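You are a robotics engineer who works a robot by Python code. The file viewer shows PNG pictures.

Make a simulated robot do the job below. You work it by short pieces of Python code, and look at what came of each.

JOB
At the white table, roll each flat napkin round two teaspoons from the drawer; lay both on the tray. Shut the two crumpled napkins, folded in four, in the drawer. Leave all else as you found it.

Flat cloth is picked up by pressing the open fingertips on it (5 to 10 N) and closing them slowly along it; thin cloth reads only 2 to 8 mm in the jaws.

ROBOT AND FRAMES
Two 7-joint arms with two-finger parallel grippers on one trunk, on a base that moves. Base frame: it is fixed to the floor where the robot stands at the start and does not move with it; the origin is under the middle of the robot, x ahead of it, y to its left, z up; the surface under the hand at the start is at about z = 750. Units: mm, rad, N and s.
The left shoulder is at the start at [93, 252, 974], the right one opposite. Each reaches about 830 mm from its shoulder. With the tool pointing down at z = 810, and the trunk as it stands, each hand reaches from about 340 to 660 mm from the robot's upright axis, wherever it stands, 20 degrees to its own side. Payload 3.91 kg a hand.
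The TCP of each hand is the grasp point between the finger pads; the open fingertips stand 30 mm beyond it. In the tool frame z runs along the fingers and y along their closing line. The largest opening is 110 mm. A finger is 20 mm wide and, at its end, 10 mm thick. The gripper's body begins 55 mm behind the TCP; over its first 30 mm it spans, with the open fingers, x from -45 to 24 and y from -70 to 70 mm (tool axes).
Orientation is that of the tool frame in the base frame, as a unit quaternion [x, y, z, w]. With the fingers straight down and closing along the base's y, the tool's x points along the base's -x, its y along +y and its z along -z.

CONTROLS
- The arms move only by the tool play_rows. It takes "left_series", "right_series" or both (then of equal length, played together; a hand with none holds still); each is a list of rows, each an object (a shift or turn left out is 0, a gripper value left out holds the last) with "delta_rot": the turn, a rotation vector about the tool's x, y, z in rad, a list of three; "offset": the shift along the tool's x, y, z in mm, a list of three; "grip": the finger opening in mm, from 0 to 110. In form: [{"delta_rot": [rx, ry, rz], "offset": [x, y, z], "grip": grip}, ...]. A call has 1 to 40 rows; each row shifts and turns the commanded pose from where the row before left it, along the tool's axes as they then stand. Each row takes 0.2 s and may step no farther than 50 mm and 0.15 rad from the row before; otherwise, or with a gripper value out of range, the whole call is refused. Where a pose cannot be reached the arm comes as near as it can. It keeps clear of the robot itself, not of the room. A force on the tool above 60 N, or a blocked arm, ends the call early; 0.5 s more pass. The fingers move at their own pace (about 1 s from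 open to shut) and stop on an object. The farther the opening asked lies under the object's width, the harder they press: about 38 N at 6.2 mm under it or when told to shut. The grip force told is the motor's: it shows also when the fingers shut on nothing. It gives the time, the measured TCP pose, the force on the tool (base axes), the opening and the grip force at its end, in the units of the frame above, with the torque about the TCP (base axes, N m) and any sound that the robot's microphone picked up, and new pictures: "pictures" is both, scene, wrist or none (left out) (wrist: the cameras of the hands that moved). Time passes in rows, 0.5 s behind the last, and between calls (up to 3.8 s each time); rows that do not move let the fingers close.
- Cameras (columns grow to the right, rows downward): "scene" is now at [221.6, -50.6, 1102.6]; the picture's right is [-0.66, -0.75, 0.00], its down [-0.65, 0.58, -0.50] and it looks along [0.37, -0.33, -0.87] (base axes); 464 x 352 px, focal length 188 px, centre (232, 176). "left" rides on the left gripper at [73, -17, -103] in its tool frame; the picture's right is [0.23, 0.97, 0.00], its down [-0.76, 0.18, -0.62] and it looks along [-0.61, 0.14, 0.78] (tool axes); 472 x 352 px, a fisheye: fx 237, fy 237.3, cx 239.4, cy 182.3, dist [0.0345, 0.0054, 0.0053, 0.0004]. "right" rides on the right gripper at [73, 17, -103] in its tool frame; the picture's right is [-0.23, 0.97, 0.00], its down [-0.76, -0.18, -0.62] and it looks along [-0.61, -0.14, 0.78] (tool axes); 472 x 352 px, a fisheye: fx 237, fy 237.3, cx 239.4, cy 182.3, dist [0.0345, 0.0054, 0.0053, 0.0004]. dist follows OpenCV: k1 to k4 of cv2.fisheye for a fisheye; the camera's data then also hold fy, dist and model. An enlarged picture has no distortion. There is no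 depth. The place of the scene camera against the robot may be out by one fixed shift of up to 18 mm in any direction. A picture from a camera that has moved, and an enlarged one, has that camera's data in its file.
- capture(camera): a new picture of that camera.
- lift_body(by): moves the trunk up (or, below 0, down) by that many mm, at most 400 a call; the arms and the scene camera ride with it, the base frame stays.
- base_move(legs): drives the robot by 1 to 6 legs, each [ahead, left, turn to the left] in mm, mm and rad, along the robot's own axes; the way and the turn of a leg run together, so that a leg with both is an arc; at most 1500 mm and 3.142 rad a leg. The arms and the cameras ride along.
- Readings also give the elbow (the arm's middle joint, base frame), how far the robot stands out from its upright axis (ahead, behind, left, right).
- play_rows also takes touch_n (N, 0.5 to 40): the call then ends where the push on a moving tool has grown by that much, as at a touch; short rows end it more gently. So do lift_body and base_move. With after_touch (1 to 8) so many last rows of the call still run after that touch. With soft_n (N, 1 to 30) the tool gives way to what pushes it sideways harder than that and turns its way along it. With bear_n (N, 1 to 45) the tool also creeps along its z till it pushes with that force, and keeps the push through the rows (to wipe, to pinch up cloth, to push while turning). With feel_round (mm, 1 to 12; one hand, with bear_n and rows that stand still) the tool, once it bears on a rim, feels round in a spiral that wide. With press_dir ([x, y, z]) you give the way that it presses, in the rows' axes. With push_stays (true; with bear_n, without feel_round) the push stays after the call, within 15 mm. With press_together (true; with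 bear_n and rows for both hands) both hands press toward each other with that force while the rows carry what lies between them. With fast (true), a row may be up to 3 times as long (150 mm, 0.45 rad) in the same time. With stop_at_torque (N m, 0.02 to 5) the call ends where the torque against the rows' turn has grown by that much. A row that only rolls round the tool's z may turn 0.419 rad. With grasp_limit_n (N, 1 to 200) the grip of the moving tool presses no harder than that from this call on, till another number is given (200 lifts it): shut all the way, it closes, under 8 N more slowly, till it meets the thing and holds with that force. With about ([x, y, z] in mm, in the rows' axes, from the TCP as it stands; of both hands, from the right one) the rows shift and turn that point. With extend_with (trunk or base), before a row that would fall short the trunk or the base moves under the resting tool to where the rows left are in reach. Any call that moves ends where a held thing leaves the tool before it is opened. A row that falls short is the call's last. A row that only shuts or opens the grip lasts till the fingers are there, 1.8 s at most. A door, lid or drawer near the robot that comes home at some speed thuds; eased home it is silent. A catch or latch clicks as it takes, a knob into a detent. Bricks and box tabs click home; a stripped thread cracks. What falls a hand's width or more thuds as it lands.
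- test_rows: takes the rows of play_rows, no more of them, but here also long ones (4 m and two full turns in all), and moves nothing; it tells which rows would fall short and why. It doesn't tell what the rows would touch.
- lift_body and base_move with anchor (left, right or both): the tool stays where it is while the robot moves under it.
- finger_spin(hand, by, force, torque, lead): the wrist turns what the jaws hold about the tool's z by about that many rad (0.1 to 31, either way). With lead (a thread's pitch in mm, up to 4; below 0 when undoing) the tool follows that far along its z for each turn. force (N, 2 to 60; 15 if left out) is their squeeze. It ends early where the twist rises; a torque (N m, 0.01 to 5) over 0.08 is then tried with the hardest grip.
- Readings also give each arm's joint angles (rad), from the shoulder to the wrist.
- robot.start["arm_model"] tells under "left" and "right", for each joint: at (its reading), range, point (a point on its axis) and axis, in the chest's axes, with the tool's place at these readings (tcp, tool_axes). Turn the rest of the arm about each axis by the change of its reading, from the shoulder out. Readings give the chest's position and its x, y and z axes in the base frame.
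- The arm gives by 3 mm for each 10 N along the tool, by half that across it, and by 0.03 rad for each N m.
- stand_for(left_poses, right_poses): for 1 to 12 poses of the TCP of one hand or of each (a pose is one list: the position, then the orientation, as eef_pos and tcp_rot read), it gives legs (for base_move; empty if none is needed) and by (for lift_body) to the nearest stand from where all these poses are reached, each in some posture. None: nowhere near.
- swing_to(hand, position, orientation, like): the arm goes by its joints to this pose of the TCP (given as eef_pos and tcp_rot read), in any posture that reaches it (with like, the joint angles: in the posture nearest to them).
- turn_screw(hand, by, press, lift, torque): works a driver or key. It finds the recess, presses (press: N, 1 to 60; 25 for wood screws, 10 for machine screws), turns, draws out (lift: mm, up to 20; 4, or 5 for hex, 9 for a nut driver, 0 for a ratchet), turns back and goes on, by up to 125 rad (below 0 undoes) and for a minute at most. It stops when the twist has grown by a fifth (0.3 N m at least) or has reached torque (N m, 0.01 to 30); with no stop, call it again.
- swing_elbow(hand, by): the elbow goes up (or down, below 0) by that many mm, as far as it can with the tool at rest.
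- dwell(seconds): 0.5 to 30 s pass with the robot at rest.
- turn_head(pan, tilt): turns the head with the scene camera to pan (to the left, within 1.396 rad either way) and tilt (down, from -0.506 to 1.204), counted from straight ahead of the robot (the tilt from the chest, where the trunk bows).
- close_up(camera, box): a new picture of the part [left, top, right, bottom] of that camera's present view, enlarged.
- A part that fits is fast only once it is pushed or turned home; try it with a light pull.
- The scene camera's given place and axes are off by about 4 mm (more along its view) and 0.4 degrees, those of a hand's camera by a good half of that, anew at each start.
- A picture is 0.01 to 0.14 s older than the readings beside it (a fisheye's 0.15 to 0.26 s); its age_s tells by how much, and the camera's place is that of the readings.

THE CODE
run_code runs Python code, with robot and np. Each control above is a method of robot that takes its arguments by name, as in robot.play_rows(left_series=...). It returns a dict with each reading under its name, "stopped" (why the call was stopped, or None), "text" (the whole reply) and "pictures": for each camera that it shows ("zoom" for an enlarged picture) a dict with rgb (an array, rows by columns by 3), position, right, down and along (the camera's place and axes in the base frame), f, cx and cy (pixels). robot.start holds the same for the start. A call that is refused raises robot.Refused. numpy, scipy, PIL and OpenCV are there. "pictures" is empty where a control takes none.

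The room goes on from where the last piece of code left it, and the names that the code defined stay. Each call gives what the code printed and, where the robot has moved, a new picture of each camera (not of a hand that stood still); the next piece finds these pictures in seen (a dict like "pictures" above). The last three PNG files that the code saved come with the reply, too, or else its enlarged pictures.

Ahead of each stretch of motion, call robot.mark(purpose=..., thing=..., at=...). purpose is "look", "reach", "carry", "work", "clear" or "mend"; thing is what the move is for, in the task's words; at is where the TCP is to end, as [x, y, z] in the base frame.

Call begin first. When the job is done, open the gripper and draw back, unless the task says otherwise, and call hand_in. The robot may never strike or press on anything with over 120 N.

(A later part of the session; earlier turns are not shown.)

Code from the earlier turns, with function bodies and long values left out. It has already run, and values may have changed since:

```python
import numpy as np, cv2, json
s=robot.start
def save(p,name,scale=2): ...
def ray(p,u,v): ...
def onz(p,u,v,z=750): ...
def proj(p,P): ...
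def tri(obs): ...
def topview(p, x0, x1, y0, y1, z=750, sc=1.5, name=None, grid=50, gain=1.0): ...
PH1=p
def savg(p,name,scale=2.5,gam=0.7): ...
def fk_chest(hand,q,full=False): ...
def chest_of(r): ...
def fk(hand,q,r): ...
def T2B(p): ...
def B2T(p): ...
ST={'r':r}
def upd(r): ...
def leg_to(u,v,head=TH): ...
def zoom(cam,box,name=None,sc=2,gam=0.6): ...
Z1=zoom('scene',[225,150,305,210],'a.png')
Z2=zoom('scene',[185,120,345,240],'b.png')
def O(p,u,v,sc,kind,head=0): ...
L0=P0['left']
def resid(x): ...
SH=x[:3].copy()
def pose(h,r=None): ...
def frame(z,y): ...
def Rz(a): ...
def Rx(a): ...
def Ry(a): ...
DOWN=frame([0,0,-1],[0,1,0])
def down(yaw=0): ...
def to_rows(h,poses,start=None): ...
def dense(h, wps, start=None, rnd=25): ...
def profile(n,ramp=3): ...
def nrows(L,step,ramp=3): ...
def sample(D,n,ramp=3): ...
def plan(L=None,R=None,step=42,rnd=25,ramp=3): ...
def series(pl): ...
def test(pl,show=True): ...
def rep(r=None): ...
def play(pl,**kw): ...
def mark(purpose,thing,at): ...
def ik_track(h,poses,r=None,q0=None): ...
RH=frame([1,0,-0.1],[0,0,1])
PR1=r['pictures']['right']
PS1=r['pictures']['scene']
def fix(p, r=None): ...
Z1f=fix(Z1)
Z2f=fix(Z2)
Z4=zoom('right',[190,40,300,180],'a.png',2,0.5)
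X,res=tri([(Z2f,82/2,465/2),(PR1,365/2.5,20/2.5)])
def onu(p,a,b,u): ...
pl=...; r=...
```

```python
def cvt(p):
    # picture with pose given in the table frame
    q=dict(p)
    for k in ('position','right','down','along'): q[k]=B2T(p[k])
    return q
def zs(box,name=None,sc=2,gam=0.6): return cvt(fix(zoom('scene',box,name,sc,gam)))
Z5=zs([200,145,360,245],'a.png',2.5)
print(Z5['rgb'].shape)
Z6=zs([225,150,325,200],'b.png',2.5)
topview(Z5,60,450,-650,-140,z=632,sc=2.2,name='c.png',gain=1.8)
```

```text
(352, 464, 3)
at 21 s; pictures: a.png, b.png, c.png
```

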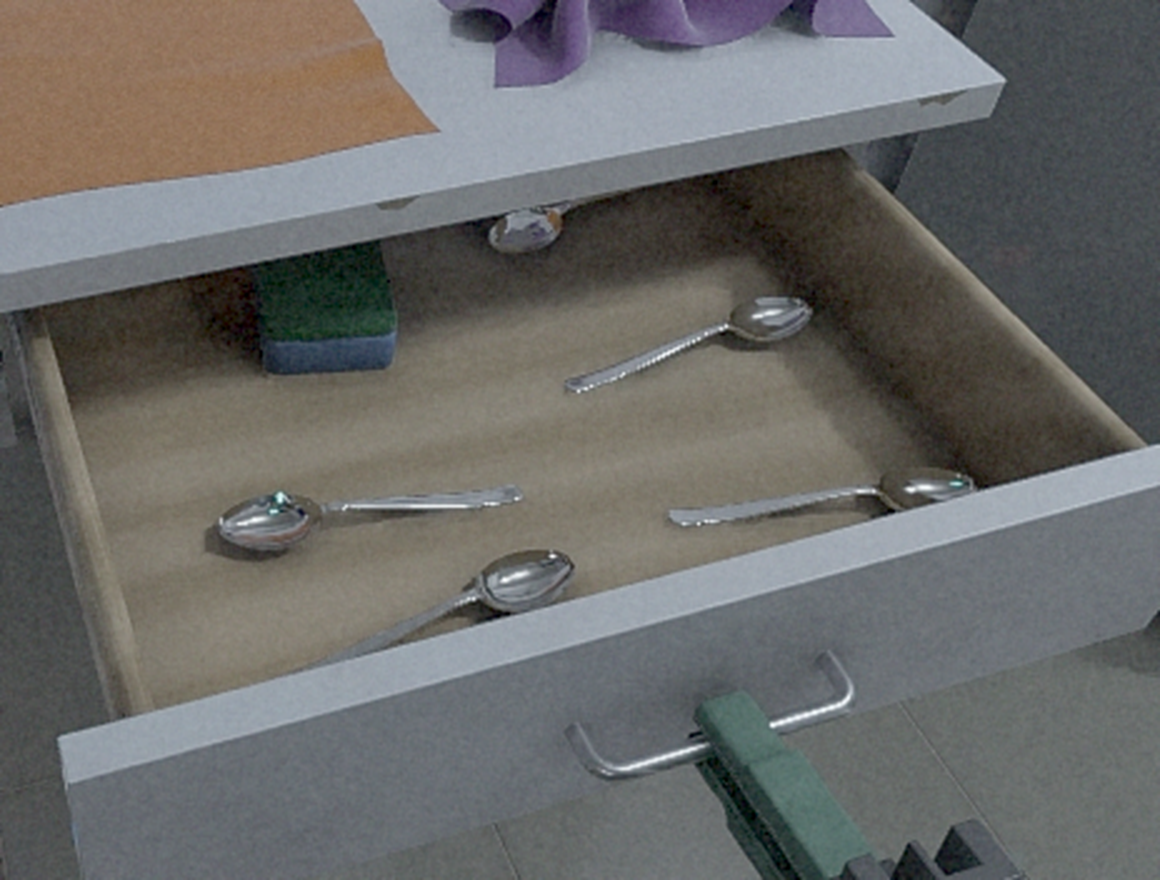

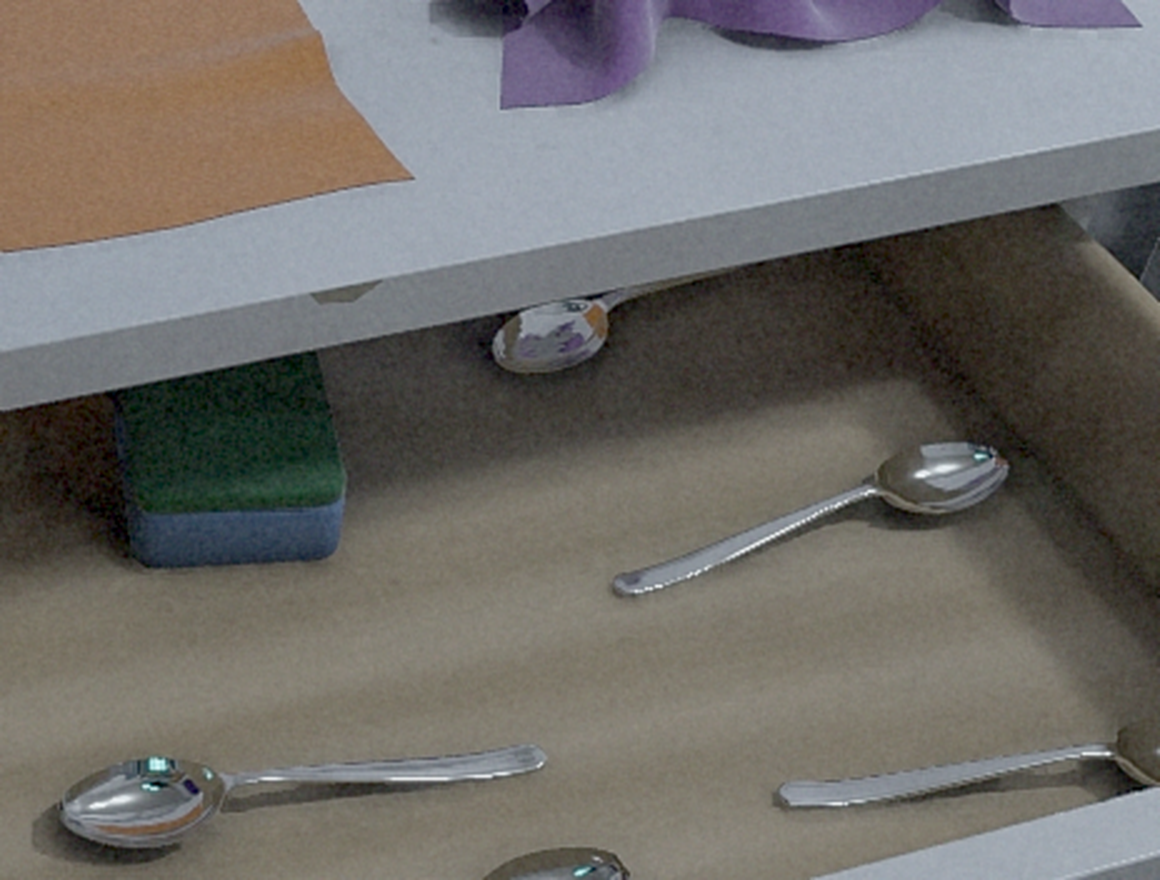

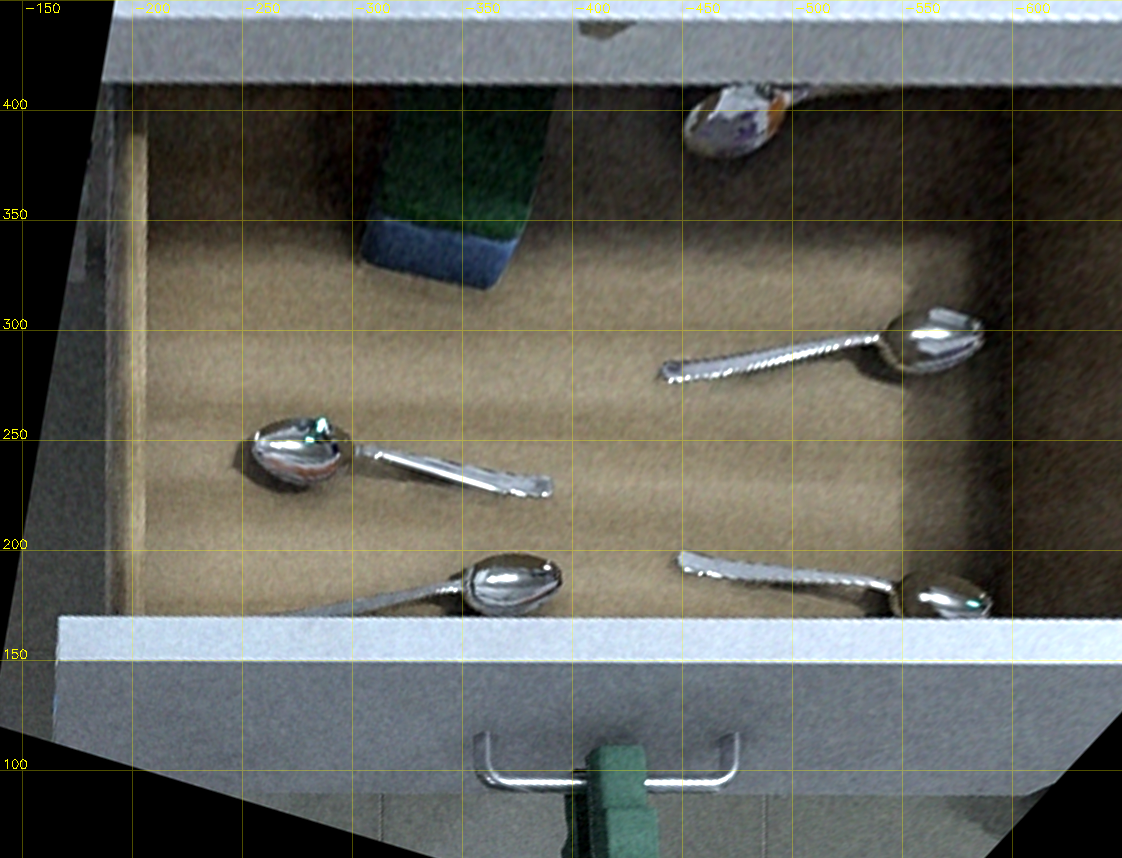

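```python
p,R=pose('right')
pl=plan(R=[(p+[-85,0,0],R)],step=12)
t=test(pl)
mark("work","drawer",p+[-85,0,0])
r=play(pl,soft_n=8,touch_n=18,pictures='both'); rep()
Z5=zs([195,145,395,295],'a.png',2.5)
topview(Z5,-20,450,-680,-140,z=632,sc=2.1,name='c.png',gain=1.8)
```

```text
every row is in reach
t 25.1 stopped stopped in row 10 (right hand): the force on the tool changed by as much as was asked; the commanded pose now lies on the row's line, as far along as the tool got
left [ 41.7 109.9 929.2] z [ 0. -0. -1.] y [ 0.  1. -0.] F [ 0.1 -0.1  0.2] open 110.0 gf 0.1 q [ 2.5   0.98 -1.4   2.16  1.93 -1.8   1.23] elb [ -84.  380. 1037.]
right [ -17.2 -395.3  667.5] z [ 1.  -0.  -0.1] y [0.1 0.  1. ] F [ 4.   1.8 -4.4] open 7.6 gf 38.2 q [-0.2   0.02  0.03  2.37  0.08 -0.04  1.52] elb [-512. -393.  732.]
>> right joints allow a turn about the tool's z of: [2.443, -6.283]
>> stopped in row 10 (right hand): the force on the tool changed by as much as was asked; the commanded pose now lies on the row's line, as far along as the tool got
at 25 s; pictures: scene, right, a.png, c.png
```

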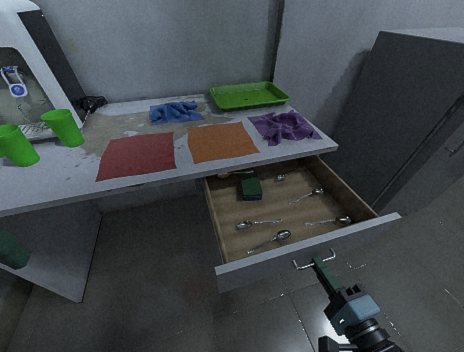

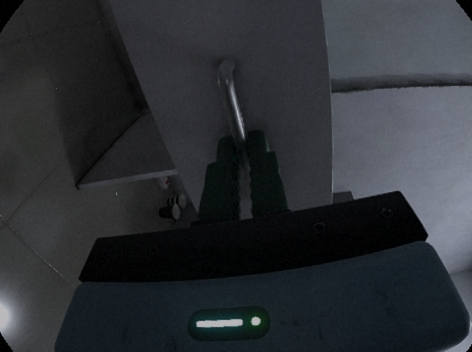

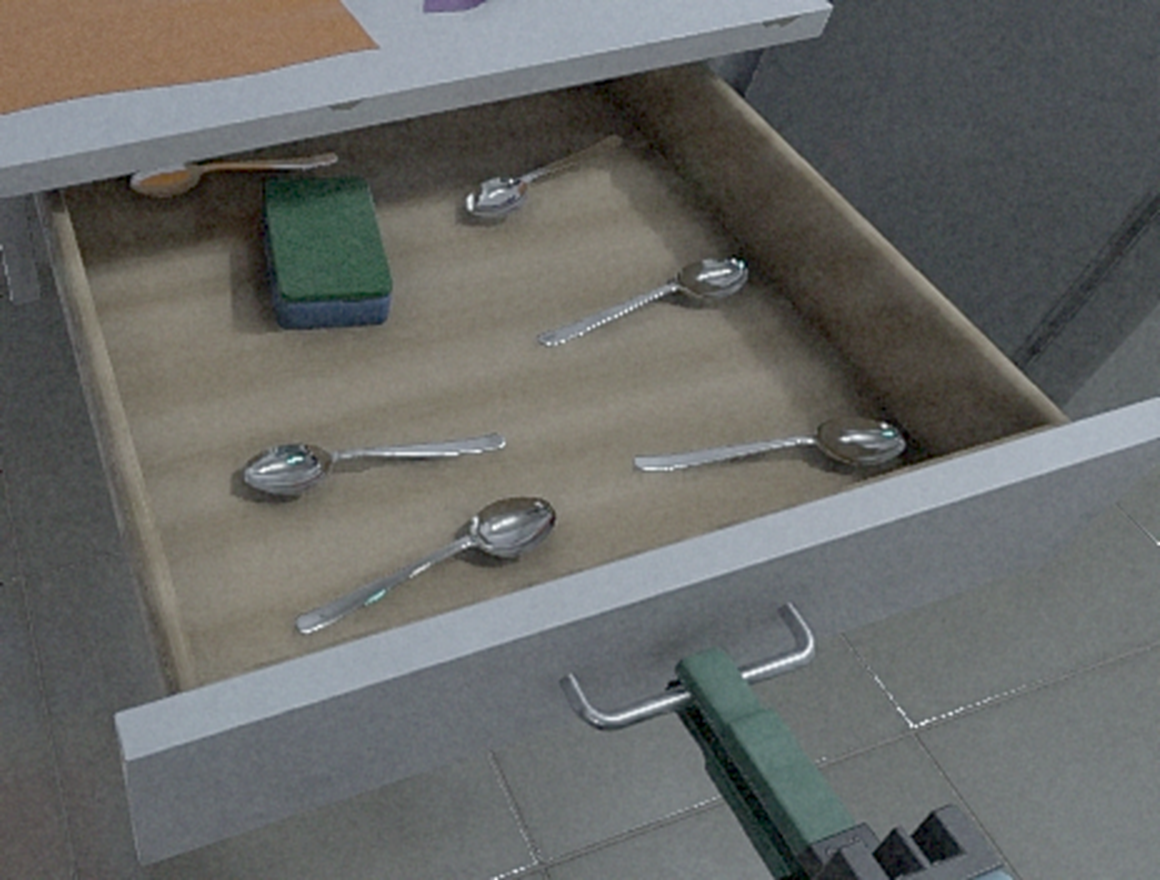

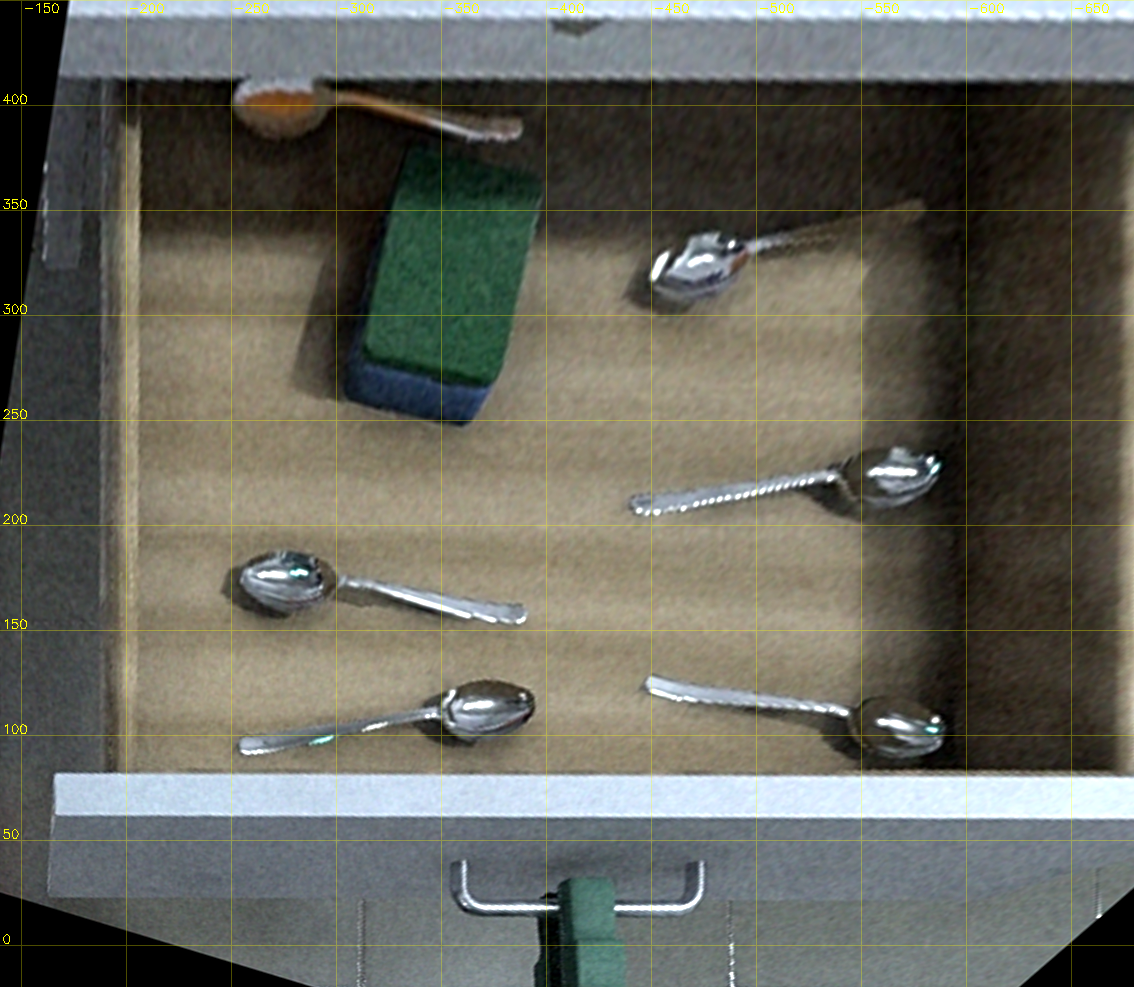

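```python
rep()
PSx=cvt(fix(robot.capture(camera='scene')['pictures']['scene']))
print('left wall foot',onz(PSx,30/2.5,850/2.5,0).round(0),onz(PSx,75/2.5,740/2.5,0).round(0),'left panel',onz(PSx,200/2.5,755/2.5,0).round(0))
P1t=cvt(fix(PH1,s)); L0t=cvt(L0)
for nm,a,b in [('cup1',(888,168),(762,502)),('cup2',(712,128),(1003,460)),('cup3',(669,30),(1035,575)),('glass',(557,130),(1138,404))]:
    X,res=tri([(P1t,a[0]/2.5,a[1]/2.5),(L0t,b[0]/2.5,b[1]/2.5)]); print(nm,'rim centre',X.round(0),np.round(res,1))
p,R=pose('right')
RD=frame([0,0,-1],[1,0,0])
pl=plan(R=[(p+[-38,0,3],R,32),([-60,-420,760],frame([1,0,-0.9],[0,0,1])),([-32,-433,805],RD)],rnd=18)
test(pl)
for q,e in ik_track('right',pl['right'])[::2]: print(q.round(2),round(e,3))
print(np.round([x[0] for x in pl['right']]))
```

```text
t 25.1 stopped stopped in row 10 (right hand): the force on the tool changed by as much as was asked; the commanded pose now lies on the row's line, as far along as the tool got
left [ 41.7 109.9 929.2] z [ 0. -0. -1.] y [ 0.  1. -0.] F [ 0.1 -0.1  0.2] open 110.0 gf 0.1 q [ 2.5   0.98 -1.4   2.16  1.93 -1.8   1.23] elb [ -84.  380. 1037.]
right [ -17.2 -395.3  667.5] z [ 1.  -0.  -0.1] y [0.1 0.  1. ] F [ 4.   1.8 -4.4] open 7.6 gf 38.2 q [-0.2   0.02  0.03  2.37  0.08 -0.04  1.52] elb [-512. -393.  732.]
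>> right joints allow a turn about the tool's z of: [2.443, -6.283]
>> stopped in row 10 (right hand): the force on the tool changed by as much as was asked; the commanded pose now lies on the row's line, as far along as the tool got
left wall foot [285. 760.   0.] [466. 761.   0.] left panel [361. 507.   0.]
cup1 rim centre [587. 209. 843.] [6.1 6.1]
cup2 rim centre [498. 310. 857.] [3.7 3.7]
cup3 rim centre [560. 429. 855.] [3.3 3.3]
glass rim centre [428. 411. 832.] [2.8 2.8]
right hand would fall short: row 4, 5, 6, 7, 8, 9, 10, 11, 12, 13, 14, 15 (row 4: joint 4 at its end (1 is at the shoulder); short by 16.0 mm and 0.105 rad; the last pose is in reach with the trunk moved by 50.0 mm; with extend_with the robot looks for a place from which the rows are in reach)
[-0.24  0.02  0.03  2.38  0.08 -0.02  1.52] 0.001
[-0.36  0.03  0.05  2.5   0.09 -0.11  1.53] 0.0
[-0.39  0.03  0.13  2.51  0.15 -0.57  1.55] 0.478
[-0.49  0.05  0.26  2.51  0.24 -1.03  1.62] 1.016
[ 0.12  0.33  0.31  2.51  0.42 -1.84  1.88] 0.801
[ 0.56  0.88  0.14  2.51  0.93 -2.01  2.48] 0.467
[ 0.98  1.07 -0.15  2.51  1.33 -2.01  2.7 ] 0.206
[ 1.24  1.12 -0.38  2.51  1.53 -2.01  2.74] 0.032
[[ -27. -395.  668.]
 [ -49. -395.  670.]
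 [ -56. -399.  683.]
 [ -57. -403.  700.]
 [ -58. -408.  716.]
 [ -59. -413.  733.]
 [ -59. -417.  750.]
 [ -59. -421.  762.]
 [ -55. -423.  769.]
 [ -51. -424.  775.]
 [ -47. -426.  781.]
 [ -43. -428.  788.]
 [ -39. -430.  794.]
 [ -35. -431.  800.]
 [ -33. -433.  803.]
 [ -32. -433.  805.]]
at 26 s; pictures: scene
```

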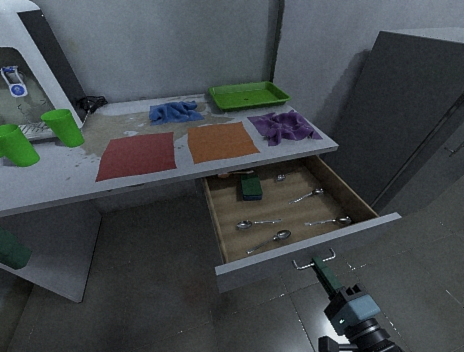

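```python
p,R=pose('right')
RDL=frame([0,0,-1],[1,0,0])   # camera on the left
RDR=frame([0,0,-1],[-1,0,0])  # camera on the right
for B,zd in [([-40,-470,745],[0.85,0.4,-0.35]),([-25,-450,755],[0.9,0.45,-0.25]),([-25,-490,755],[0.9,0.5,-0.3])]:
    pl=plan(R=[(p+[-32,0,2],R,32),(B,frame(zd,[0,0,1])),([40,-440,790],Rz(-0.1)@RDL,30)],rnd=14)
    test(pl)
    print([(round(q[3],2),round(q[5],2),round(e,2)) for q,e in ik_track('right',pl['right'])])
print(np.round([x[0]+30*x[1][:,2] for x in pl['right']]))
```

```text
right hand would fall short: row 4, 5, 6, 7, 8, 9, 10, 11, 12, 13, 14, 15, 16, 17 (row 4: joint 4 at its end (1 is at the shoulder); short by 12.0 mm and 0.052 rad; another posture of the arm reaches the last pose; with extend_with the robot looks for a place from which the rows are in reach)
[(np.float64(2.38), np.float64(-0.02), np.float64(0.0)), (np.float64(2.41), np.float64(0.03), np.float64(0.0)), (np.float64(2.48), np.float64(-0.08), np.float64(0.0)), (np.float64(2.51), np.float64(-0.15), np.float64(0.05)), (np.float64(2.51), np.float64(-0.16), np.float64(0.11)), (np.float64(2.51), np.float64(-0.09), np.float64(0.1)), (np.float64(2.51), np.float64(-0.26), np.float64(0.19)), (np.float64(2.51), np.float64(-0.48), np.float64(0.29)), (np.float64(2.51), np.float64(-0.7), np.float64(0.35)), (np.float64(2.51), np.float64(-0.89), np.float64(0.35)), (np.float64(2.51), np.float64(-1.04), np.float64(0.31)), (np.float64(2.51), np.float64(-1.14), np.float64(0.23)), (np.float64(2.51), np.float64(-1.21), np.float64(0.12)), (np.float64(2.51), np.float64(-1.25), np.float64(0.0)), (np.float64(2.43), np.float64(-1.29), np.float64(0.0)), (np.float64(2.35), np.float64(-1.32), np.float64(0.0)), (np.float64(2.29), np.float64(-1.34), np.float64(0.0)), (np.float64(2.27), np.float64(-1.35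), np.float64(0.0))]
right hand would fall short: row 4, 5, 6, 7, 8, 9, 10, 11, 12, 13, 14, 15, 16, 17, 18 (row 4: joint 4 at its end (1 is at the shoulder); short by 7.0 mm and 0.035 rad; another posture of the arm reaches the last pose; with extend_with the robot looks for a place from which the rows are in reach)
[(np.float64(2.38), np.float64(-0.02), np.float64(0.0)), (np.float64(2.4), np.float64(0.03), np.float64(0.0)), (np.float64(2.47), np.float64(-0.06), np.float64(0.0)), (np.float64(2.51), np.float64(-0.12), np.float64(0.03)), (np.float64(2.51), np.float64(-0.12), np.float64(0.08)), (np.float64(2.51), np.float64(-0.05), np.float64(0.08)), (np.float64(2.51), np.float64(-0.23), np.float64(0.18)), (np.float64(2.51), np.float64(-0.44), np.float64(0.28)), (np.float64(2.51), np.float64(-0.65), np.float64(0.35)), (np.float64(2.51), np.float64(-0.85), np.float64(0.37)), (np.float64(2.51), np.float64(-1.0), np.float64(0.35)), (np.float64(2.51), np.float64(-1.11), np.float64(0.29)), (np.float64(2.51), np.float64(-1.16), np.float64(0.2)), (np.float64(2.51), np.float64(-1.18), np.float64(0.1)), (np.float64(2.5), np.float64(-1.19), np.float64(0.0)), (np.float64(2.42), np.float64(-1.2), np.float64(0.0)), (np.float64(2.34), np.float64(-1.22), np.float64(0.0)), (np.float64(2.29), np.float64(-1.24), np.float64(0.0)), (np.float64(2.27), np.float64(-1.25), np.float64(0.0))]
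right hand would fall short: row 8, 9, 10, 11, 12, 13, 14, 15, 16, 17, 18 (row 8: joint 4 at its end (1 is at the shoulder); short by 6.0 mm and 0.087 rad; another posture of the arm reaches the last pose; with extend_with the robot looks for a place from which the rows are in reach)
[(np.float64(2.38), np.float64(-0.02), np.float64(0.0)), (np.float64(2.41), np.float64(0.03), np.float64(0.0)), (np.float64(2.47), np.float64(-0.05), np.float64(0.0)), (np.float64(2.51), np.float64(-0.09), np.float64(0.0)), (np.float64(2.51), np.float64(-0.05), np.float64(0.0)), (np.float64(2.48), np.float64(0.07), np.float64(0.0)), (np.float64(2.5), np.float64(0.02), np.float64(0.0)), (np.float64(2.51), np.float64(-0.18), np.float64(0.08)), (np.float64(2.51), np.float64(-0.38), np.float64(0.17)), (np.float64(2.51), np.float64(-0.58), np.float64(0.23)), (np.float64(2.51), np.float64(-0.76), np.float64(0.24)), (np.float64(2.51), np.float64(-0.93), np.float64(0.21)), (np.float64(2.51), np.float64(-1.08), np.float64(0.15)), (np.float64(2.51), np.float64(-1.19), np.float64(0.06)), (np.float64(2.49), np.float64(-1.29), np.float64(0.0)), (np.float64(2.42), np.float64(-1.37), np.float64(0.0)), (np.float64(2.34), np.float64(-1.44), np.float64(0.0)), (np.float64(2.29), np.float64(-1.48), np.float64(0.0)), (np.float64(2.27), np.float64(-1.49), np.float64(0.0))]
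[[   3. -395.  665.]
 [ -18. -397.  668.]
 [ -14. -413.  684.]
 [ -10. -431.  702.]
 [  -5. -450.  721.]
 [  -1. -468.  739.]
 [   3. -474.  747.]
 [   8. -471.  747.]
 [  13. -468.  747.]
 [  17. -465.  747.]
 [  21. -462.  748.]
 [  24. -459.  749.]
 [  28. -456.  750.]
 [  31. -453.  751.]
 [  33. -450.  753.]
 [  36. -446.  755.]
 [  38. -443.  758.]
 [  39. -441.  759.]
 [  40. -440.  760.]]
at 26 s; pictures: scene
```

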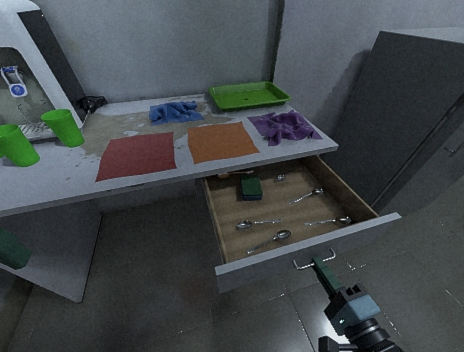

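```python
p,R=pose('right')
pl=plan(R=[(p+[-32,0,2],R,32),([-25,-480,750],frame([0.75,0.6,-0.22],[0,0,1])),([30,-470,780],frame([0.45,0.45,-0.76],[0.7,0.3,0.6])),([45,-440,790],Rz(-0.1)@RDL,30)],rnd=14,step=45)
t=test(pl)
print([(float(round(q[3],2)),float(round(q[5],2)),float(round(e,2))) for q,e in ik_track('right',pl['right'])])
def tips(x,w=32):
    return np.array([x[0]+30*x[1][:,2]+sy*(w/2+10)*x[1][:,1]+sx*10*x[1][:,0] for sy in(-1,1) for sx in (-1,1)])
for x in pl['right']:
    T=tips(x); print(T[:,0].max().round(0),T[:,1].mean().round(0),T[:,2].min().round(0),T[:,2].max().round(0))
```

```text
every row is in reach
[(2.38, -0.02, 0.0), (2.4, 0.03, 0.0), (2.45, -0.01, 0.0), (2.47, -0.02, 0.0), (2.47, 0.04, 0.0), (2.44, 0.15, 0.0), (2.38, 0.3, 0.0), (2.39, 0.26, 0.0), (2.43, 0.13, 0.0), (2.51, 0.08, 0.63), (2.51, 0.1, 1.01), (2.51, 0.13, 1.26), (2.51, 0.16, 1.43), (2.51, 0.14, 1.55), (2.51, 0.12, 1.67), (2.51, 0.11, 1.79), (2.51, 0.11, 1.93), (2.34, -1.47, 0.0), (2.3, -1.58, 0.0), (2.26, -1.65, 0.0), (2.25, -1.67, 0.0)]
5.0 -395.0 639.0 691.0
-15.0 -397.0 642.0 694.0
-11.0 -407.0 655.0 707.0
-5.0 -419.0 669.0 721.0
-1.0 -432.0 684.0 735.0
4.0 -444.0 698.0 750.0
7.0 -457.0 713.0 764.0
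17.0 -461.0 720.0 770.0
29.0 -460.0 723.0 771.0
40.0 -459.0 726.0 772.0
51.0 -458.0 730.0 773.0
61.0 -457.0 735.0 774.0
68.0 -456.0 740.0 774.0
70.0 -454.0 742.0 772.0
72.0 -452.0 744.0 769.0
72.0 -449.0 747.0 767.0
72.0 -447.0 750.0 765.0
72.0 -445.0 753.0 763.0
72.0 -442.0 757.0 761.0
72.0 -441.0 759.0 760.0
72.0 -440.0 760.0 760.0
at 26 s; pictures: scene
```

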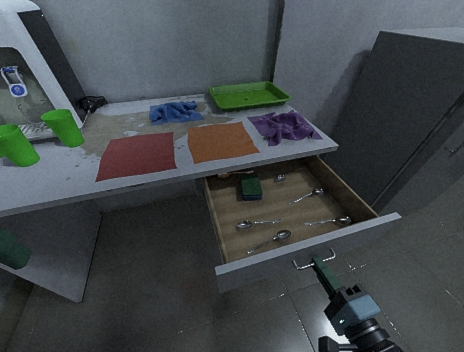

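```python
p,R=pose('right')
pl=plan(R=[(p+[-36,-2,1],R,32),([-38,-492,772],frame([0.72,0.64,-0.22],[0,0,1])),([28,-475,800],frame([0.45,0.45,-0.76],[0.7,0.3,0.6])),([45,-440,795],Rz(-0.1)@RDL,30)],rnd=14,step=45)
pl['right']=[(p,R,32)]+pl['right']
t=test(pl)
print([ (int(tips(x)[:,0].max()),int(tips(x)[:,2].min())) for x in pl['right']])
if 'every row' in t['text']:
    mark("clear","drawer handle",[45,-440,795])
    r=play(pl,pictures='both'); rep()
```

```text
right hand would fall short: row 11, 12, 13, 14, 15, 16, 17, 18, 19, 20, 21 (row 11: joint 1, 7 at its end (1 is at the shoulder); short by 12.0 mm and 0.122 rad; another posture of the arm reaches the last pose; with extend_with the robot looks for a place from which the rows are in reach)
[(15, 638), (4, 638), (-18, 640), (-16, 655), (-13, 673), (-10, 692), (-7, 710), (-5, 728), (0, 740), (14, 743), (28, 746), (42, 750), (54, 754), (65, 759), (68, 758), (70, 758), (71, 759), (71, 760), (71, 761), (71, 763), (71, 764), (71, 765)]
at 26 s; pictures: scene
```

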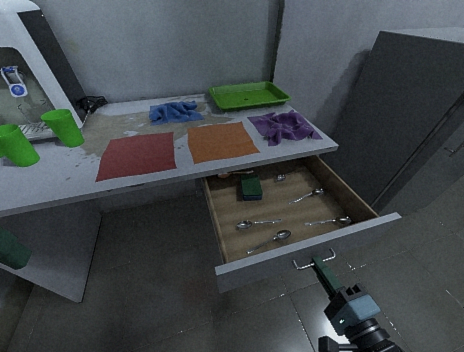

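```python
p,R=pose('right')
cands=[]
for B,zb,yb,C,zc in [([-34,-500,765],[0.72,0.5,-0.45],[0.3,0.1,1],[32,-480,795],[0.4,0.35,-0.85]),
                     ([-34,-520,765],[0.75,0.45,-0.45],[0.3,0.1,1],[32,-500,795],[0.4,0.3,-0.85]),
                     ([-32,-540,765],[0.8,0.35,-0.45],[0.3,0.1,1],[32,-500,795],[0.4,0.3,-0.85]),
                     ([-32,-500,765],[0.7,0.6,-0.42],[0.3,0.2,1],[35,-470,795],[0.4,0.45,-0.8])]:
    pl=plan(R=[(p+[-36,-2,1],R,32),(B,frame(zb,yb)),(C,frame(zc,[0.8,0.1,0.45])),([45,-440,795],Rz(-0.1)@RDL,30)],rnd=14,step=45)
    pl['right']=[(p,R,32)]+pl['right']
    t=test(pl); cands.append((pl,t['text']))
    print([ (int(tips(x)[:,0].max()),int(tips(x)[:,2].min())) for x in pl['right']][:14])
    print(np.array([q for q,e in ik_track('right',pl['right'])])[::3].round(2))
```

```text
right hand would fall short: row 5, 6, 7, 8, 9, 10, 11, 12, 13, 14, 15, 16, 17, 18 (row 5: joint 4 at its end (1 is at the shoulder); short by 13.0 mm and 0.07 rad; another posture of the arm reaches the last pose; with extend_with the robot looks for a place from which the rows are in reach)
[(15, 638), (4, 638), (-18, 640), (-15, 654), (-9, 671), (-4, 688), (0, 705), (3, 723), (15, 730), (30, 735), (44, 741), (57, 747), (68, 754), (70, 756)]
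[[-0.2   0.02  0.03  2.37  0.08 -0.05  1.52]
 [-0.36  0.22  0.12  2.48  0.17 -0.08  1.61]
 [-0.8   0.92  0.73  2.51  0.62 -0.07  1.89]
 [-1.15  0.88  1.71  2.51  0.01  0.08  3.  ]
 [-1.15  0.44  1.95  2.51  0.34  0.17  3.  ]
 [-1.15  1.74  1.84  2.34  1.51 -1.44  2.5 ]
 [-1.15  1.93  1.87  2.25  1.56 -1.69  2.7 ]]
right hand would fall short: row 5, 6, 7, 8, 9, 10, 11, 12, 13, 14, 15, 16, 17, 18, 19 (row 5: joint 4 at its end (1 is at the shoulder); short by 15.0 mm and 0.052 rad; another posture of the arm reaches the last pose; with extend_with the robot looks for a place from which the rows are in reach)
[(15, 638), (4, 638), (-18, 640), (-15, 655), (-9, 672), (-4, 690), (0, 708), (4, 725), (18, 731), (31, 736), (44, 741), (57, 747), (68, 754), (70, 756)]
[[-0.2   0.02  0.03  2.37  0.08 -0.05  1.52]
 [-0.36  0.21  0.13  2.48  0.17 -0.08  1.61]
 [-0.85  0.91  0.8   2.51  0.64 -0.05  1.91]
 [-1.15  0.86  1.71  2.51  0.03  0.07  3.  ]
 [-1.15  0.46  1.94  2.51  0.33  0.16  3.  ]
 [-1.15  1.72  1.84  2.34  1.51 -1.45  2.49]
 [-1.15  1.93  1.87  2.25  1.56 -1.69  2.7 ]]
right hand would fall short: row 5, 6, 7, 8, 9, 10, 11, 12, 13, 14, 15, 16, 17, 18 (row 5: joint 4 at its end (1 is at the shoulder); short by 29.0 mm and 0.087 rad; another posture of the arm reaches the last pose; with extend_with the robot looks for a place from which the rows are in reach)
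[(15, 638), (4, 638), (-18, 640), (-13, 658), (-6, 679), (0, 700), (5, 721), (17, 730), (31, 735), (44, 741), (56, 747), (68, 754), (70, 756), (70, 757)]
[[-0.2   0.02  0.03  2.37  0.08 -0.05  1.52]
 [-0.36  0.22  0.16  2.49  0.19 -0.1   1.63]
 [-1.08  0.95  1.06  2.49  0.77 -0.    1.92]
 [-1.15  1.15  1.5   2.49  1.36 -0.56  1.84]
 [-1.15  1.48  1.76  2.39  1.5  -1.11  2.18]
 [-1.15  1.83  1.86  2.3   1.53 -1.57  2.6 ]]
right hand would fall short: row 6, 7, 10, 11, 12, 13, 14, 15, 16, 17, 18, 19, 20 (row 6: joint 4 at its end (1 is at the shoulder); short by 20.0 mm and 0.105 rad; another posture of the arm reaches the last pose; with extend_with the robot looks for a place from which the rows are in reach)
[(15, 638), (4, 638), (-18, 640), (-15, 653), (-10, 668), (-5, 683), (-1, 698), (1, 714), (5, 728), (19, 732), (32, 736), (45, 741), (58, 747), (69, 753)]
[[-0.2   0.02  0.03  2.37  0.08 -0.05  1.52]
 [-0.35  0.21  0.11  2.46  0.16 -0.04  1.6 ]
 [-0.71  0.89  0.6   2.51  0.51 -0.01  1.88]
 [-1.15  1.05  1.47  2.48 -0.27  0.19  3.  ]
 [-1.15  0.68  1.92  2.51  0.18  0.19  3.  ]
 [-1.15  0.27  1.91  2.51  0.44  0.19  3.  ]
 [-1.15  1.84  1.86  2.29  1.54 -1.57  2.61]]
at 26 s; pictures: scene
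```

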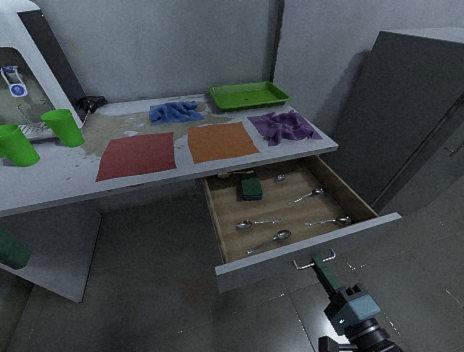

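```python
p,R=pose('right')
cands=[]
for B,zb,C,zc,yc in [([-30,-450,775],[0.75,0.66,0.1],[50,-430,815],[0.55,0.7,-0.45],[0.5,0.1,0.8]),
                     ([-28,-420,780],[0.8,0.55,0.2],[70,-420,820],[0.65,0.65,-0.35],[0.4,0.1,0.9]),
                     ([-28,-470,772],[0.75,0.66,0.0],[55,-450,810],[0.6,0.65,-0.45],[0.5,0.1,0.8])]:
    pl=plan(R=[(p+[-36,-2,1],R,32),(B,frame(zb,[0,0,1])),(C,frame(zc,yc)),([45,-440,795],Rz(-0.1)@RDL,30)],rnd=14,step=45)
    pl['right']=[(p,R,32)]+pl['right']
    t=test(pl); cands.append((pl,t['text']))
    print([ (int(tips(x)[:,0].max()),int(tips(x)[:,2].min())) for x in pl['right']][:14])
    print(np.array([list(q)+[e] for q,e in ik_track('right',pl['right'])])[::3].round(2))
```

```text
right hand would fall short: row 13, 14, 15, 16, 17, 18, 19, 20, 21, 22, 23, 24 (row 13: joint 1, 7 at its end (1 is at the shoulder); short by 8.0 mm and 0.07 rad; another posture of the arm reaches the last pose; with extend_with the robot looks for a place from which the rows are in reach)
[(15, 638), (4, 638), (-18, 640), (-17, 656), (-13, 676), (-9, 695), (-5, 715), (-1, 735), (2, 752), (18, 756), (36, 760), (53, 765), (70, 770), (85, 776)]
[[-0.2   0.02  0.03  2.37  0.08 -0.05  1.52  0.  ]
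 [-0.34  0.2   0.07  2.42  0.15  0.07  1.6   0.  ]
 [-0.45  0.76  0.28  2.41  0.33  0.32  1.85  0.  ]
 [-0.72  1.11  0.67  2.38  0.39  0.42  2.16  0.  ]
 [-1.15  1.29  1.57  2.44 -0.1   0.18  3.    0.47]
 [-1.15  0.8   2.04  2.51  0.28  0.16  3.    1.33]
 [-1.15  0.32  1.96  2.51  0.46  0.17  3.    1.72]
 [-1.15  1.8   1.86  2.34  1.51 -1.47  2.56  0.  ]
 [-1.15  1.93  1.87  2.25  1.56 -1.69  2.7   0.  ]]
right hand would fall short: row 13, 14, 15, 16, 17 (row 13: joint 1 at its end (1 is at the shoulder); short by 8.0 mm and 0.052 rad; another posture of the arm reaches the last pose; with extend_with the robot looks for a place from which the rows are in reach)
[(15, 638), (4, 638), (-18, 640), (-16, 659), (-12, 682), (-6, 706), (0, 729), (4, 752), (17, 763), (36, 767), (59, 771), (81, 776), (102, 782), (106, 780)]
[[-0.2   0.02  0.03  2.37  0.08 -0.05  1.52  0.  ]
 [-0.34  0.18  0.06  2.42  0.14  0.09  1.59  0.  ]
 [-0.36  0.65  0.2   2.43  0.29  0.32  1.81  0.  ]
 [-0.41  1.02  0.44  2.46  0.44  0.21  2.05  0.  ]
 [-1.15  1.37  1.66  2.45  0.02  0.03  3.    0.48]
 [-1.15  1.47  1.62  2.47  1.26 -0.56  2.13  0.  ]
 [-1.15  1.62  1.78  2.45  1.35 -1.06  2.39  0.  ]
 [-1.15  1.82  1.86  2.34  1.48 -1.49  2.59  0.  ]
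 [-1.14  1.92  1.86  2.25  1.56 -1.68  2.7   0.  ]]
right hand would fall short: row 12, 13, 14, 15, 16, 17, 18, 19, 20, 21, 22, 23 (row 12: joint 1, 7 at its end (1 is at the shoulder); short by 4.0 mm and 0.035 rad; another posture of the arm reaches the last pose; with extend_with the robot looks for a place from which the rows are in reach)
[(15, 638), (4, 638), (-18, 640), (-16, 656), (-11, 675), (-7, 693), (-3, 712), (0, 731), (6, 747), (28, 752), (49, 757), (70, 763), (90, 770), (92, 768)]
[[-0.2   0.02  0.03  2.37  0.08 -0.05  1.52  0.  ]
 [-0.34  0.21  0.09  2.43  0.16  0.05  1.6   0.  ]
 [-0.52  0.81  0.37  2.41  0.36  0.29  1.88  0.  ]
 [-0.91  1.15  0.89  2.37  0.38  0.38  2.26  0.  ]
 [-1.15  1.17  1.83  2.5  -0.02  0.15  3.    0.88]
 [-1.15  0.69  2.03  2.51  0.38  0.12  3.    1.4 ]
 [-1.15  0.24  1.93  2.51  0.52  0.14  3.    1.81]
 [-1.15  1.86  1.87  2.29  1.53 -1.59  2.63  0.  ]]
at 26 s; pictures: scene
```

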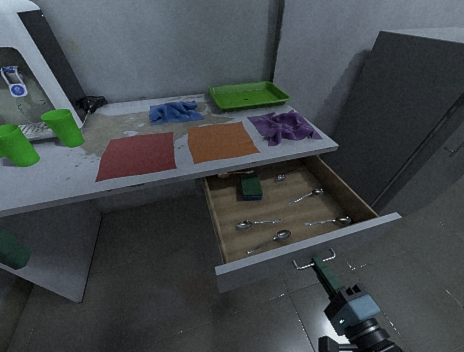

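```python
p,R=pose('right')
def WP(W,psi,yaw=0):
    a=np.radians(psi); Q=Rz(yaw)@frame([np.cos(a),0,-np.sin(a)],[np.sin(a),0,np.cos(a)])
    return (np.array(W,float)+190*Q[:,2],Q)
# spoons from the head camera (plane z=640 for the neck)
def spoon(pic,tip,end,sc,zf=630):
    a=onz(pic,tip[0]/sc,tip[1]/sc,zf+9); b=onz(pic,end[0]/sc,end[1]/sc,zf+2); d=(b-a)[:2]; L=np.linalg.norm(d)
    return a,b,L,np.arctan2(d[1],d[0])
for nm,tip,end in [('S1',(555,512),(297,628)),('S2',(905,441),(636,464)),('S3',(245,473),(505,441)),('S4',(747,269),(541,341))]:
    a,b,L,an=spoon(Z5,tip,end,2.5); print(nm,a.round(0),b.round(0),L.round(0),an.round(3))
pl=plan(R=[(p+[-36,0,1],R,32),WP([-226,-395,700],-19),WP([-135,-392,755],-16),WP([-50,-385,820],3),WP([60,-355,905],45,-0.05),([163,-315,735],Rz(-0.1)@RDL,26)],rnd=20,step=46)
pl['right']=[(p,R,32)]+pl['right']
t=test(pl); print(len(pl['right']))
print([ (int(tips(x)[:,0].max()),int(tips(x)[:,2].min())) for x in pl['right']])
print([ tuple((x[0]-55*x[1][:,2]-70*x[1][:,1])[[0,2]].astype(int).tolist()) for x in pl['right']])
print(np.array([list(q)+[e] for q,e in ik_track('right',pl['right'])])[::3].round(2))
```

```text
S1 [ 109. -391.  639.] [  94. -254.  632.] 138.0 1.678
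S2 [  93. -583.  639.] [ 124. -448.  632.] 138.0 1.342
S3 [ 172. -255.  639.] [ 156. -391.  632.] 137.0 -1.694
S4 [ 217. -580.  639.] [ 209. -441.  632.] 139.0 1.631
every row is in reach
24
[(15, 638), (4, 638), (-18, 641), (-20, 669), (-15, 702), (-10, 735), (16, 759), (55, 777), (93, 789), (127, 786), (162, 783), (181, 774), (193, 763), (205, 754), (216, 745), (226, 737), (232, 729), (226, 723), (220, 718), (212, 714), (204, 710), (197, 707), (192, 705), (189, 705)]
[(-78, 603), (-89, 603), (-111, 605), (-104, 623), (-92, 645), (-80, 669), (-50, 690), (-12, 710), (21, 726), (47, 733), (74, 741), (82, 743), (84, 745), (88, 748), (93, 752), (99, 756), (104, 761), (98, 767), (95, 772), (92, 778), (91, 783), (92, 786), (92, 789), (93, 790)]
[[-0.2   0.02  0.03  2.37  0.08 -0.05  1.52  0.  ]
 [-0.33  0.03  0.03  2.41  0.09  0.16  1.52  0.  ]
 [-0.19  0.03  0.03  2.46  0.09  0.27  1.52  0.  ]
 [ 0.29 -0.02  0.03  2.49  0.07 -0.45  1.51  0.  ]
 [ 0.65 -0.09  0.01  2.42 -0.04 -1.13  1.51  0.  ]
 [ 0.92 -0.13 -0.01  2.25 -0.15 -1.63  1.52  0.  ]
 [ 1.11 -0.24  0.02  2.07 -0.29 -2.01  1.48  0.  ]
 [ 1.28 -0.4   0.26  1.86 -0.74 -2.01  1.2   0.34]]
at 26 s; pictures: scene
```

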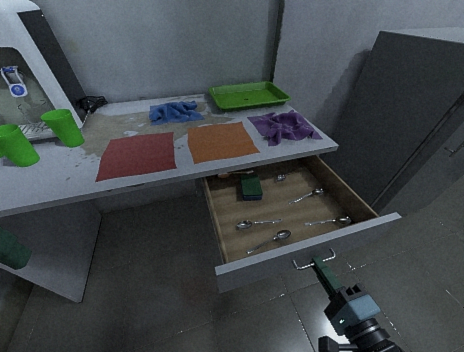

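```python
p,R=pose('right')
pl=plan(R=[(p+[-36,0,1],R,32),WP([-222,-398,706],-21),WP([-130,-410,775],-16,0.03),WP([-40,-420,840],5,0.15),WP([65,-390,912],48,0.3),([163,-315,735],Rz(-0.12)@RDL,26)],rnd=20,step=46)
pl['right']=[(p,R,32)]+pl['right']
t=test(pl); print(len(pl['right']))
print([ (int(tips(x)[:,0].max()),int(tips(x)[:,2].min())) for x in pl['right']])
print([ tuple((x[0]-55*x[1][:,2]-70*x[1][:,1])[[0,2]].astype(int).tolist()) for x in pl['right']])
o=ik_track('right',pl['right'])
print(np.array([list(q)+[e] for q,e in o])[::3].round(2))
print([tuple(B2T(fk('right',q,ST['r'])[2][3]).astype(int).tolist()) for q,e in o][::2])
if 'every row' in t['text'] and max(e for q,e in o)<0.03:
    mark("reach","teaspoon",[163,-315,735])
    r=play(pl,pictures='both'); rep()
    PR=cvt(r['pictures']['right']); savg(PR,'a.png',2.5,0.6)
```

```text
right hand would fall short: row 9, 10, 11, 12, 13, 14, 15, 16, 17, 18, 19, 20, 21, 22, 23, 24 (row 9: joint 4 at its end (1 is at the shoulder); short by 44.0 mm and 0.052 rad; another posture of the arm reaches the last pose; with extend_with the robot looks for a place from which the rows are in reach)
25
[(15, 638), (4, 638), (-18, 642), (-20, 671), (-14, 706), (-9, 742), (11, 770), (50, 790), (88, 808), (120, 804), (150, 799), (181, 792), (191, 780), (200, 768), (209, 756), (216, 745), (223, 735), (224, 728), (219, 722), (214, 717), (207, 713), (201, 710), (195, 707), (191, 705), (190, 705)]
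[(-78, 603), (-89, 603), (-111, 606), (-104, 625), (-91, 649), (-78, 675), (-53, 699), (-17, 722), (18, 743), (42, 748), (66, 753), (86, 758), (86, 757), (87, 758), (89, 759), (93, 761), (98, 763), (98, 767), (94, 771), (91, 776), (89, 780), (89, 784), (91, 787), (92, 789), (93, 790)]
[[-0.2   0.02  0.03  2.37  0.08 -0.05  1.52  0.  ]
 [-0.33  0.03  0.03  2.41  0.09  0.16  1.53  0.  ]
 [-0.21  0.05  0.05  2.48  0.1   0.3   1.54  0.  ]
 [ 0.27  0.13  0.08  2.51  0.16 -0.42  1.58  0.02]
 [ 0.65  0.27  0.01  2.42  0.27 -1.06  1.65  0.  ]
 [ 0.91  0.31 -0.1   2.29  0.37 -1.54  1.69  0.  ]
 [ 1.13  0.27 -0.23  2.11  0.39 -1.92  1.82  0.  ]
 [ 1.42  0.49 -0.63  1.91  0.81 -2.01  2.4   0.  ]
 [ 1.57  0.51 -0.82  1.77  1.05 -2.01  2.62  0.  ]]
[(-511, -393, 731), (-539, -394, 762), (-538, -398, 760), (-512, -402, 733), (-421, -415, 671), (-323, -448, 648), (-250, -471, 652), (-195, -481, 665), (-143, -479, 684), (-106, -464, 700), (-69, -507, 746), (-39, -527, 793), (-28, -527, 808)]
at 26 s; pictures: scene
```

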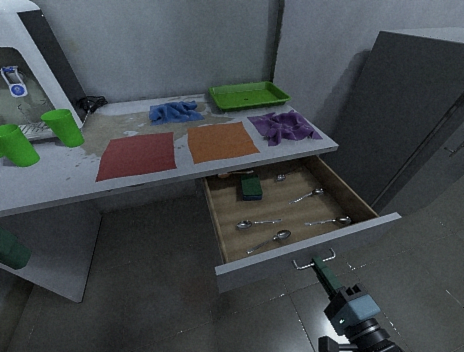

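```python
p,R=pose('right')
pl=plan(R=[(p+[-36,0,1],R,32),WP([-218,-398,697],-24),WP([-118,-405,762],-21,0.03),WP([-30,-412,835],2,0.12),WP([68,-385,912],48,0.28),([163,-315,735],Rz(-0.12)@RDL,26)],rnd=20,step=46)
pl['right']=[(p,R,32)]+pl['right']
t=test(pl); print(len(pl['right']))
print([ (int(tips(x)[:,0].max()),int(tips(x)[:,2].min())) for x in pl['right']])
print([ tuple((x[0]-55*x[1][:,2]-70*x[1][:,1])[[0,2]].astype(int).tolist()) for x in pl['right']])
o=ik_track('right',pl['right'])
print(max(q[3] for q,e in o),max(e for q,e in o))
if 'every row' in t['text'] and max(e for q,e in o)<0.03:
    mark("reach","teaspoon",[163,-315,735])
    r=play(pl,pictures='both'); rep()
    PR=cvt(r['pictures']['right']); savg(PR,'a.png',2.5,0.6)
```

```text
every row is in reach
26
[(15, 638), (4, 638), (-18, 642), (-20, 668), (-15, 700), (-10, 733), (-1, 764), (37, 785), (76, 806), (112, 813), (142, 808), (172, 803), (194, 795), (202, 782), (209, 769), (216, 758), (222, 747), (228, 736), (228, 728), (223, 723), (216, 718), (209, 713), (202, 710), (196, 707), (191, 705), (190, 705)]
[(-78, 603), (-89, 603), (-111, 605), (-104, 622), (-91, 643), (-78, 666), (-61, 690), (-24, 712), (13, 733), (43, 746), (65, 750), (88, 756), (100, 759), (97, 758), (96, 758), (96, 759), (98, 761), (102, 763), (102, 766), (96, 771), (93, 776), (91, 780), (90, 784), (91, 787), (92, 789), (93, 790)]
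2.475161596909221 0.0007780798479830695
t 32.5 stopped None
left [ 40.9 110.2 929.7] z [ 0. -0. -1.] y [ 0.  1. -0.] F [ 0.1 -0.1 -0.1] open 110.0 gf 0.1 q [ 2.5   0.98 -1.4   2.16  1.93 -1.8   1.23] elb [ -85.  380. 1037.]
right [ 161.5 -315.7  734.6] z [ 0.01  0.   -1.  ] y [ 0.99 -0.12  0.01] F [-0.  -0.4 -0.4] open 25.6 gf 0.0 q [ 1.56  0.52 -0.81  1.78  1.04 -2.    2.62] elb [ -31. -528.  807.]
>> right joints allow a turn about the tool's z of: [0.349, -5.76]
at 33 s; pictures: scene, right, a.png
```

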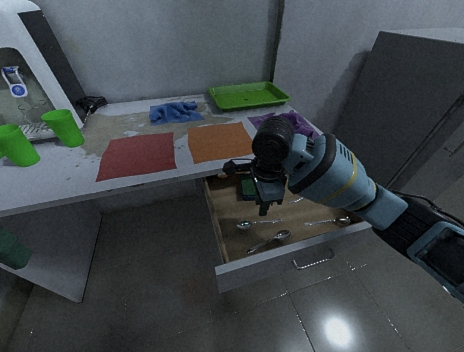

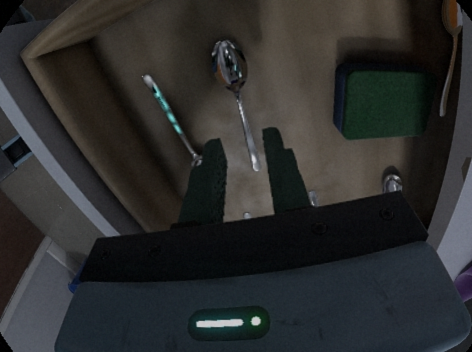

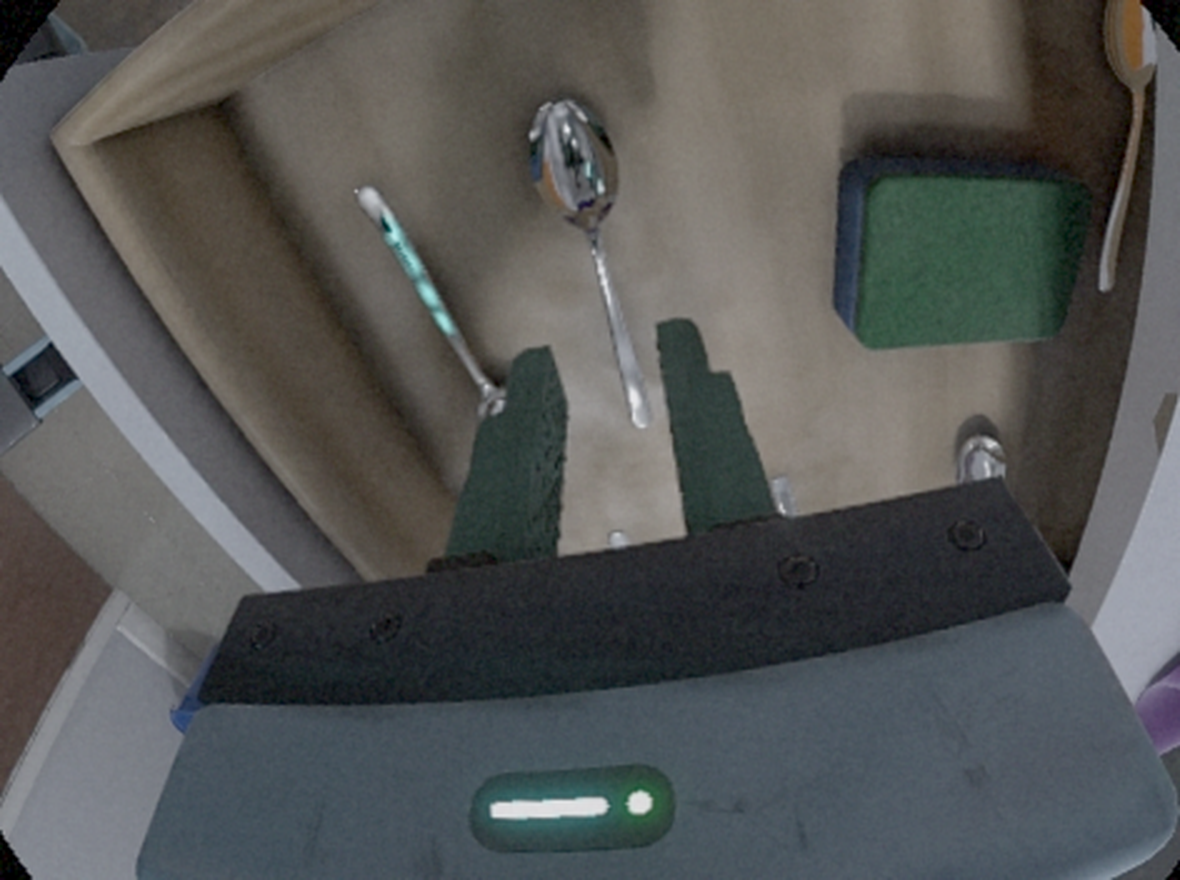

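```python
for nm,a,b in [('S3 tip',(245,473),(556,101)),('S3 neck',(338,457),(594,235)),('S3 end',(505,441),(643,428)),('S1 end',(297,628),(362,188)),('S1 neck',(470,541),(490,390)),('S5 tip',(465,208),(981,436))]:
    X,res=tri([(Z5,a[0]/2.5,a[1]/2.5),(PR,b[0]/2.5,b[1]/2.5)]); print(nm,X.round(1),np.round(res,1))
```

```text
S3 tip [ 170.3 -254.8  642.2] [0.9 0.9]
S3 neck [ 165.7 -301.6  642.3] [0.3 0.3]
S3 end [ 155.2 -390.6  632.6] [0.1 0.1]
S1 end [  94.3 -255.3  630.4] [1.1 1.1]
S1 neck [ 105.8 -345.1  641.3] [0.8 0.8]
S5 tip [ 306.5 -440.5  644.7] [0.5 0.5]
at 33 s; pictures: none, as the robot has not moved
```

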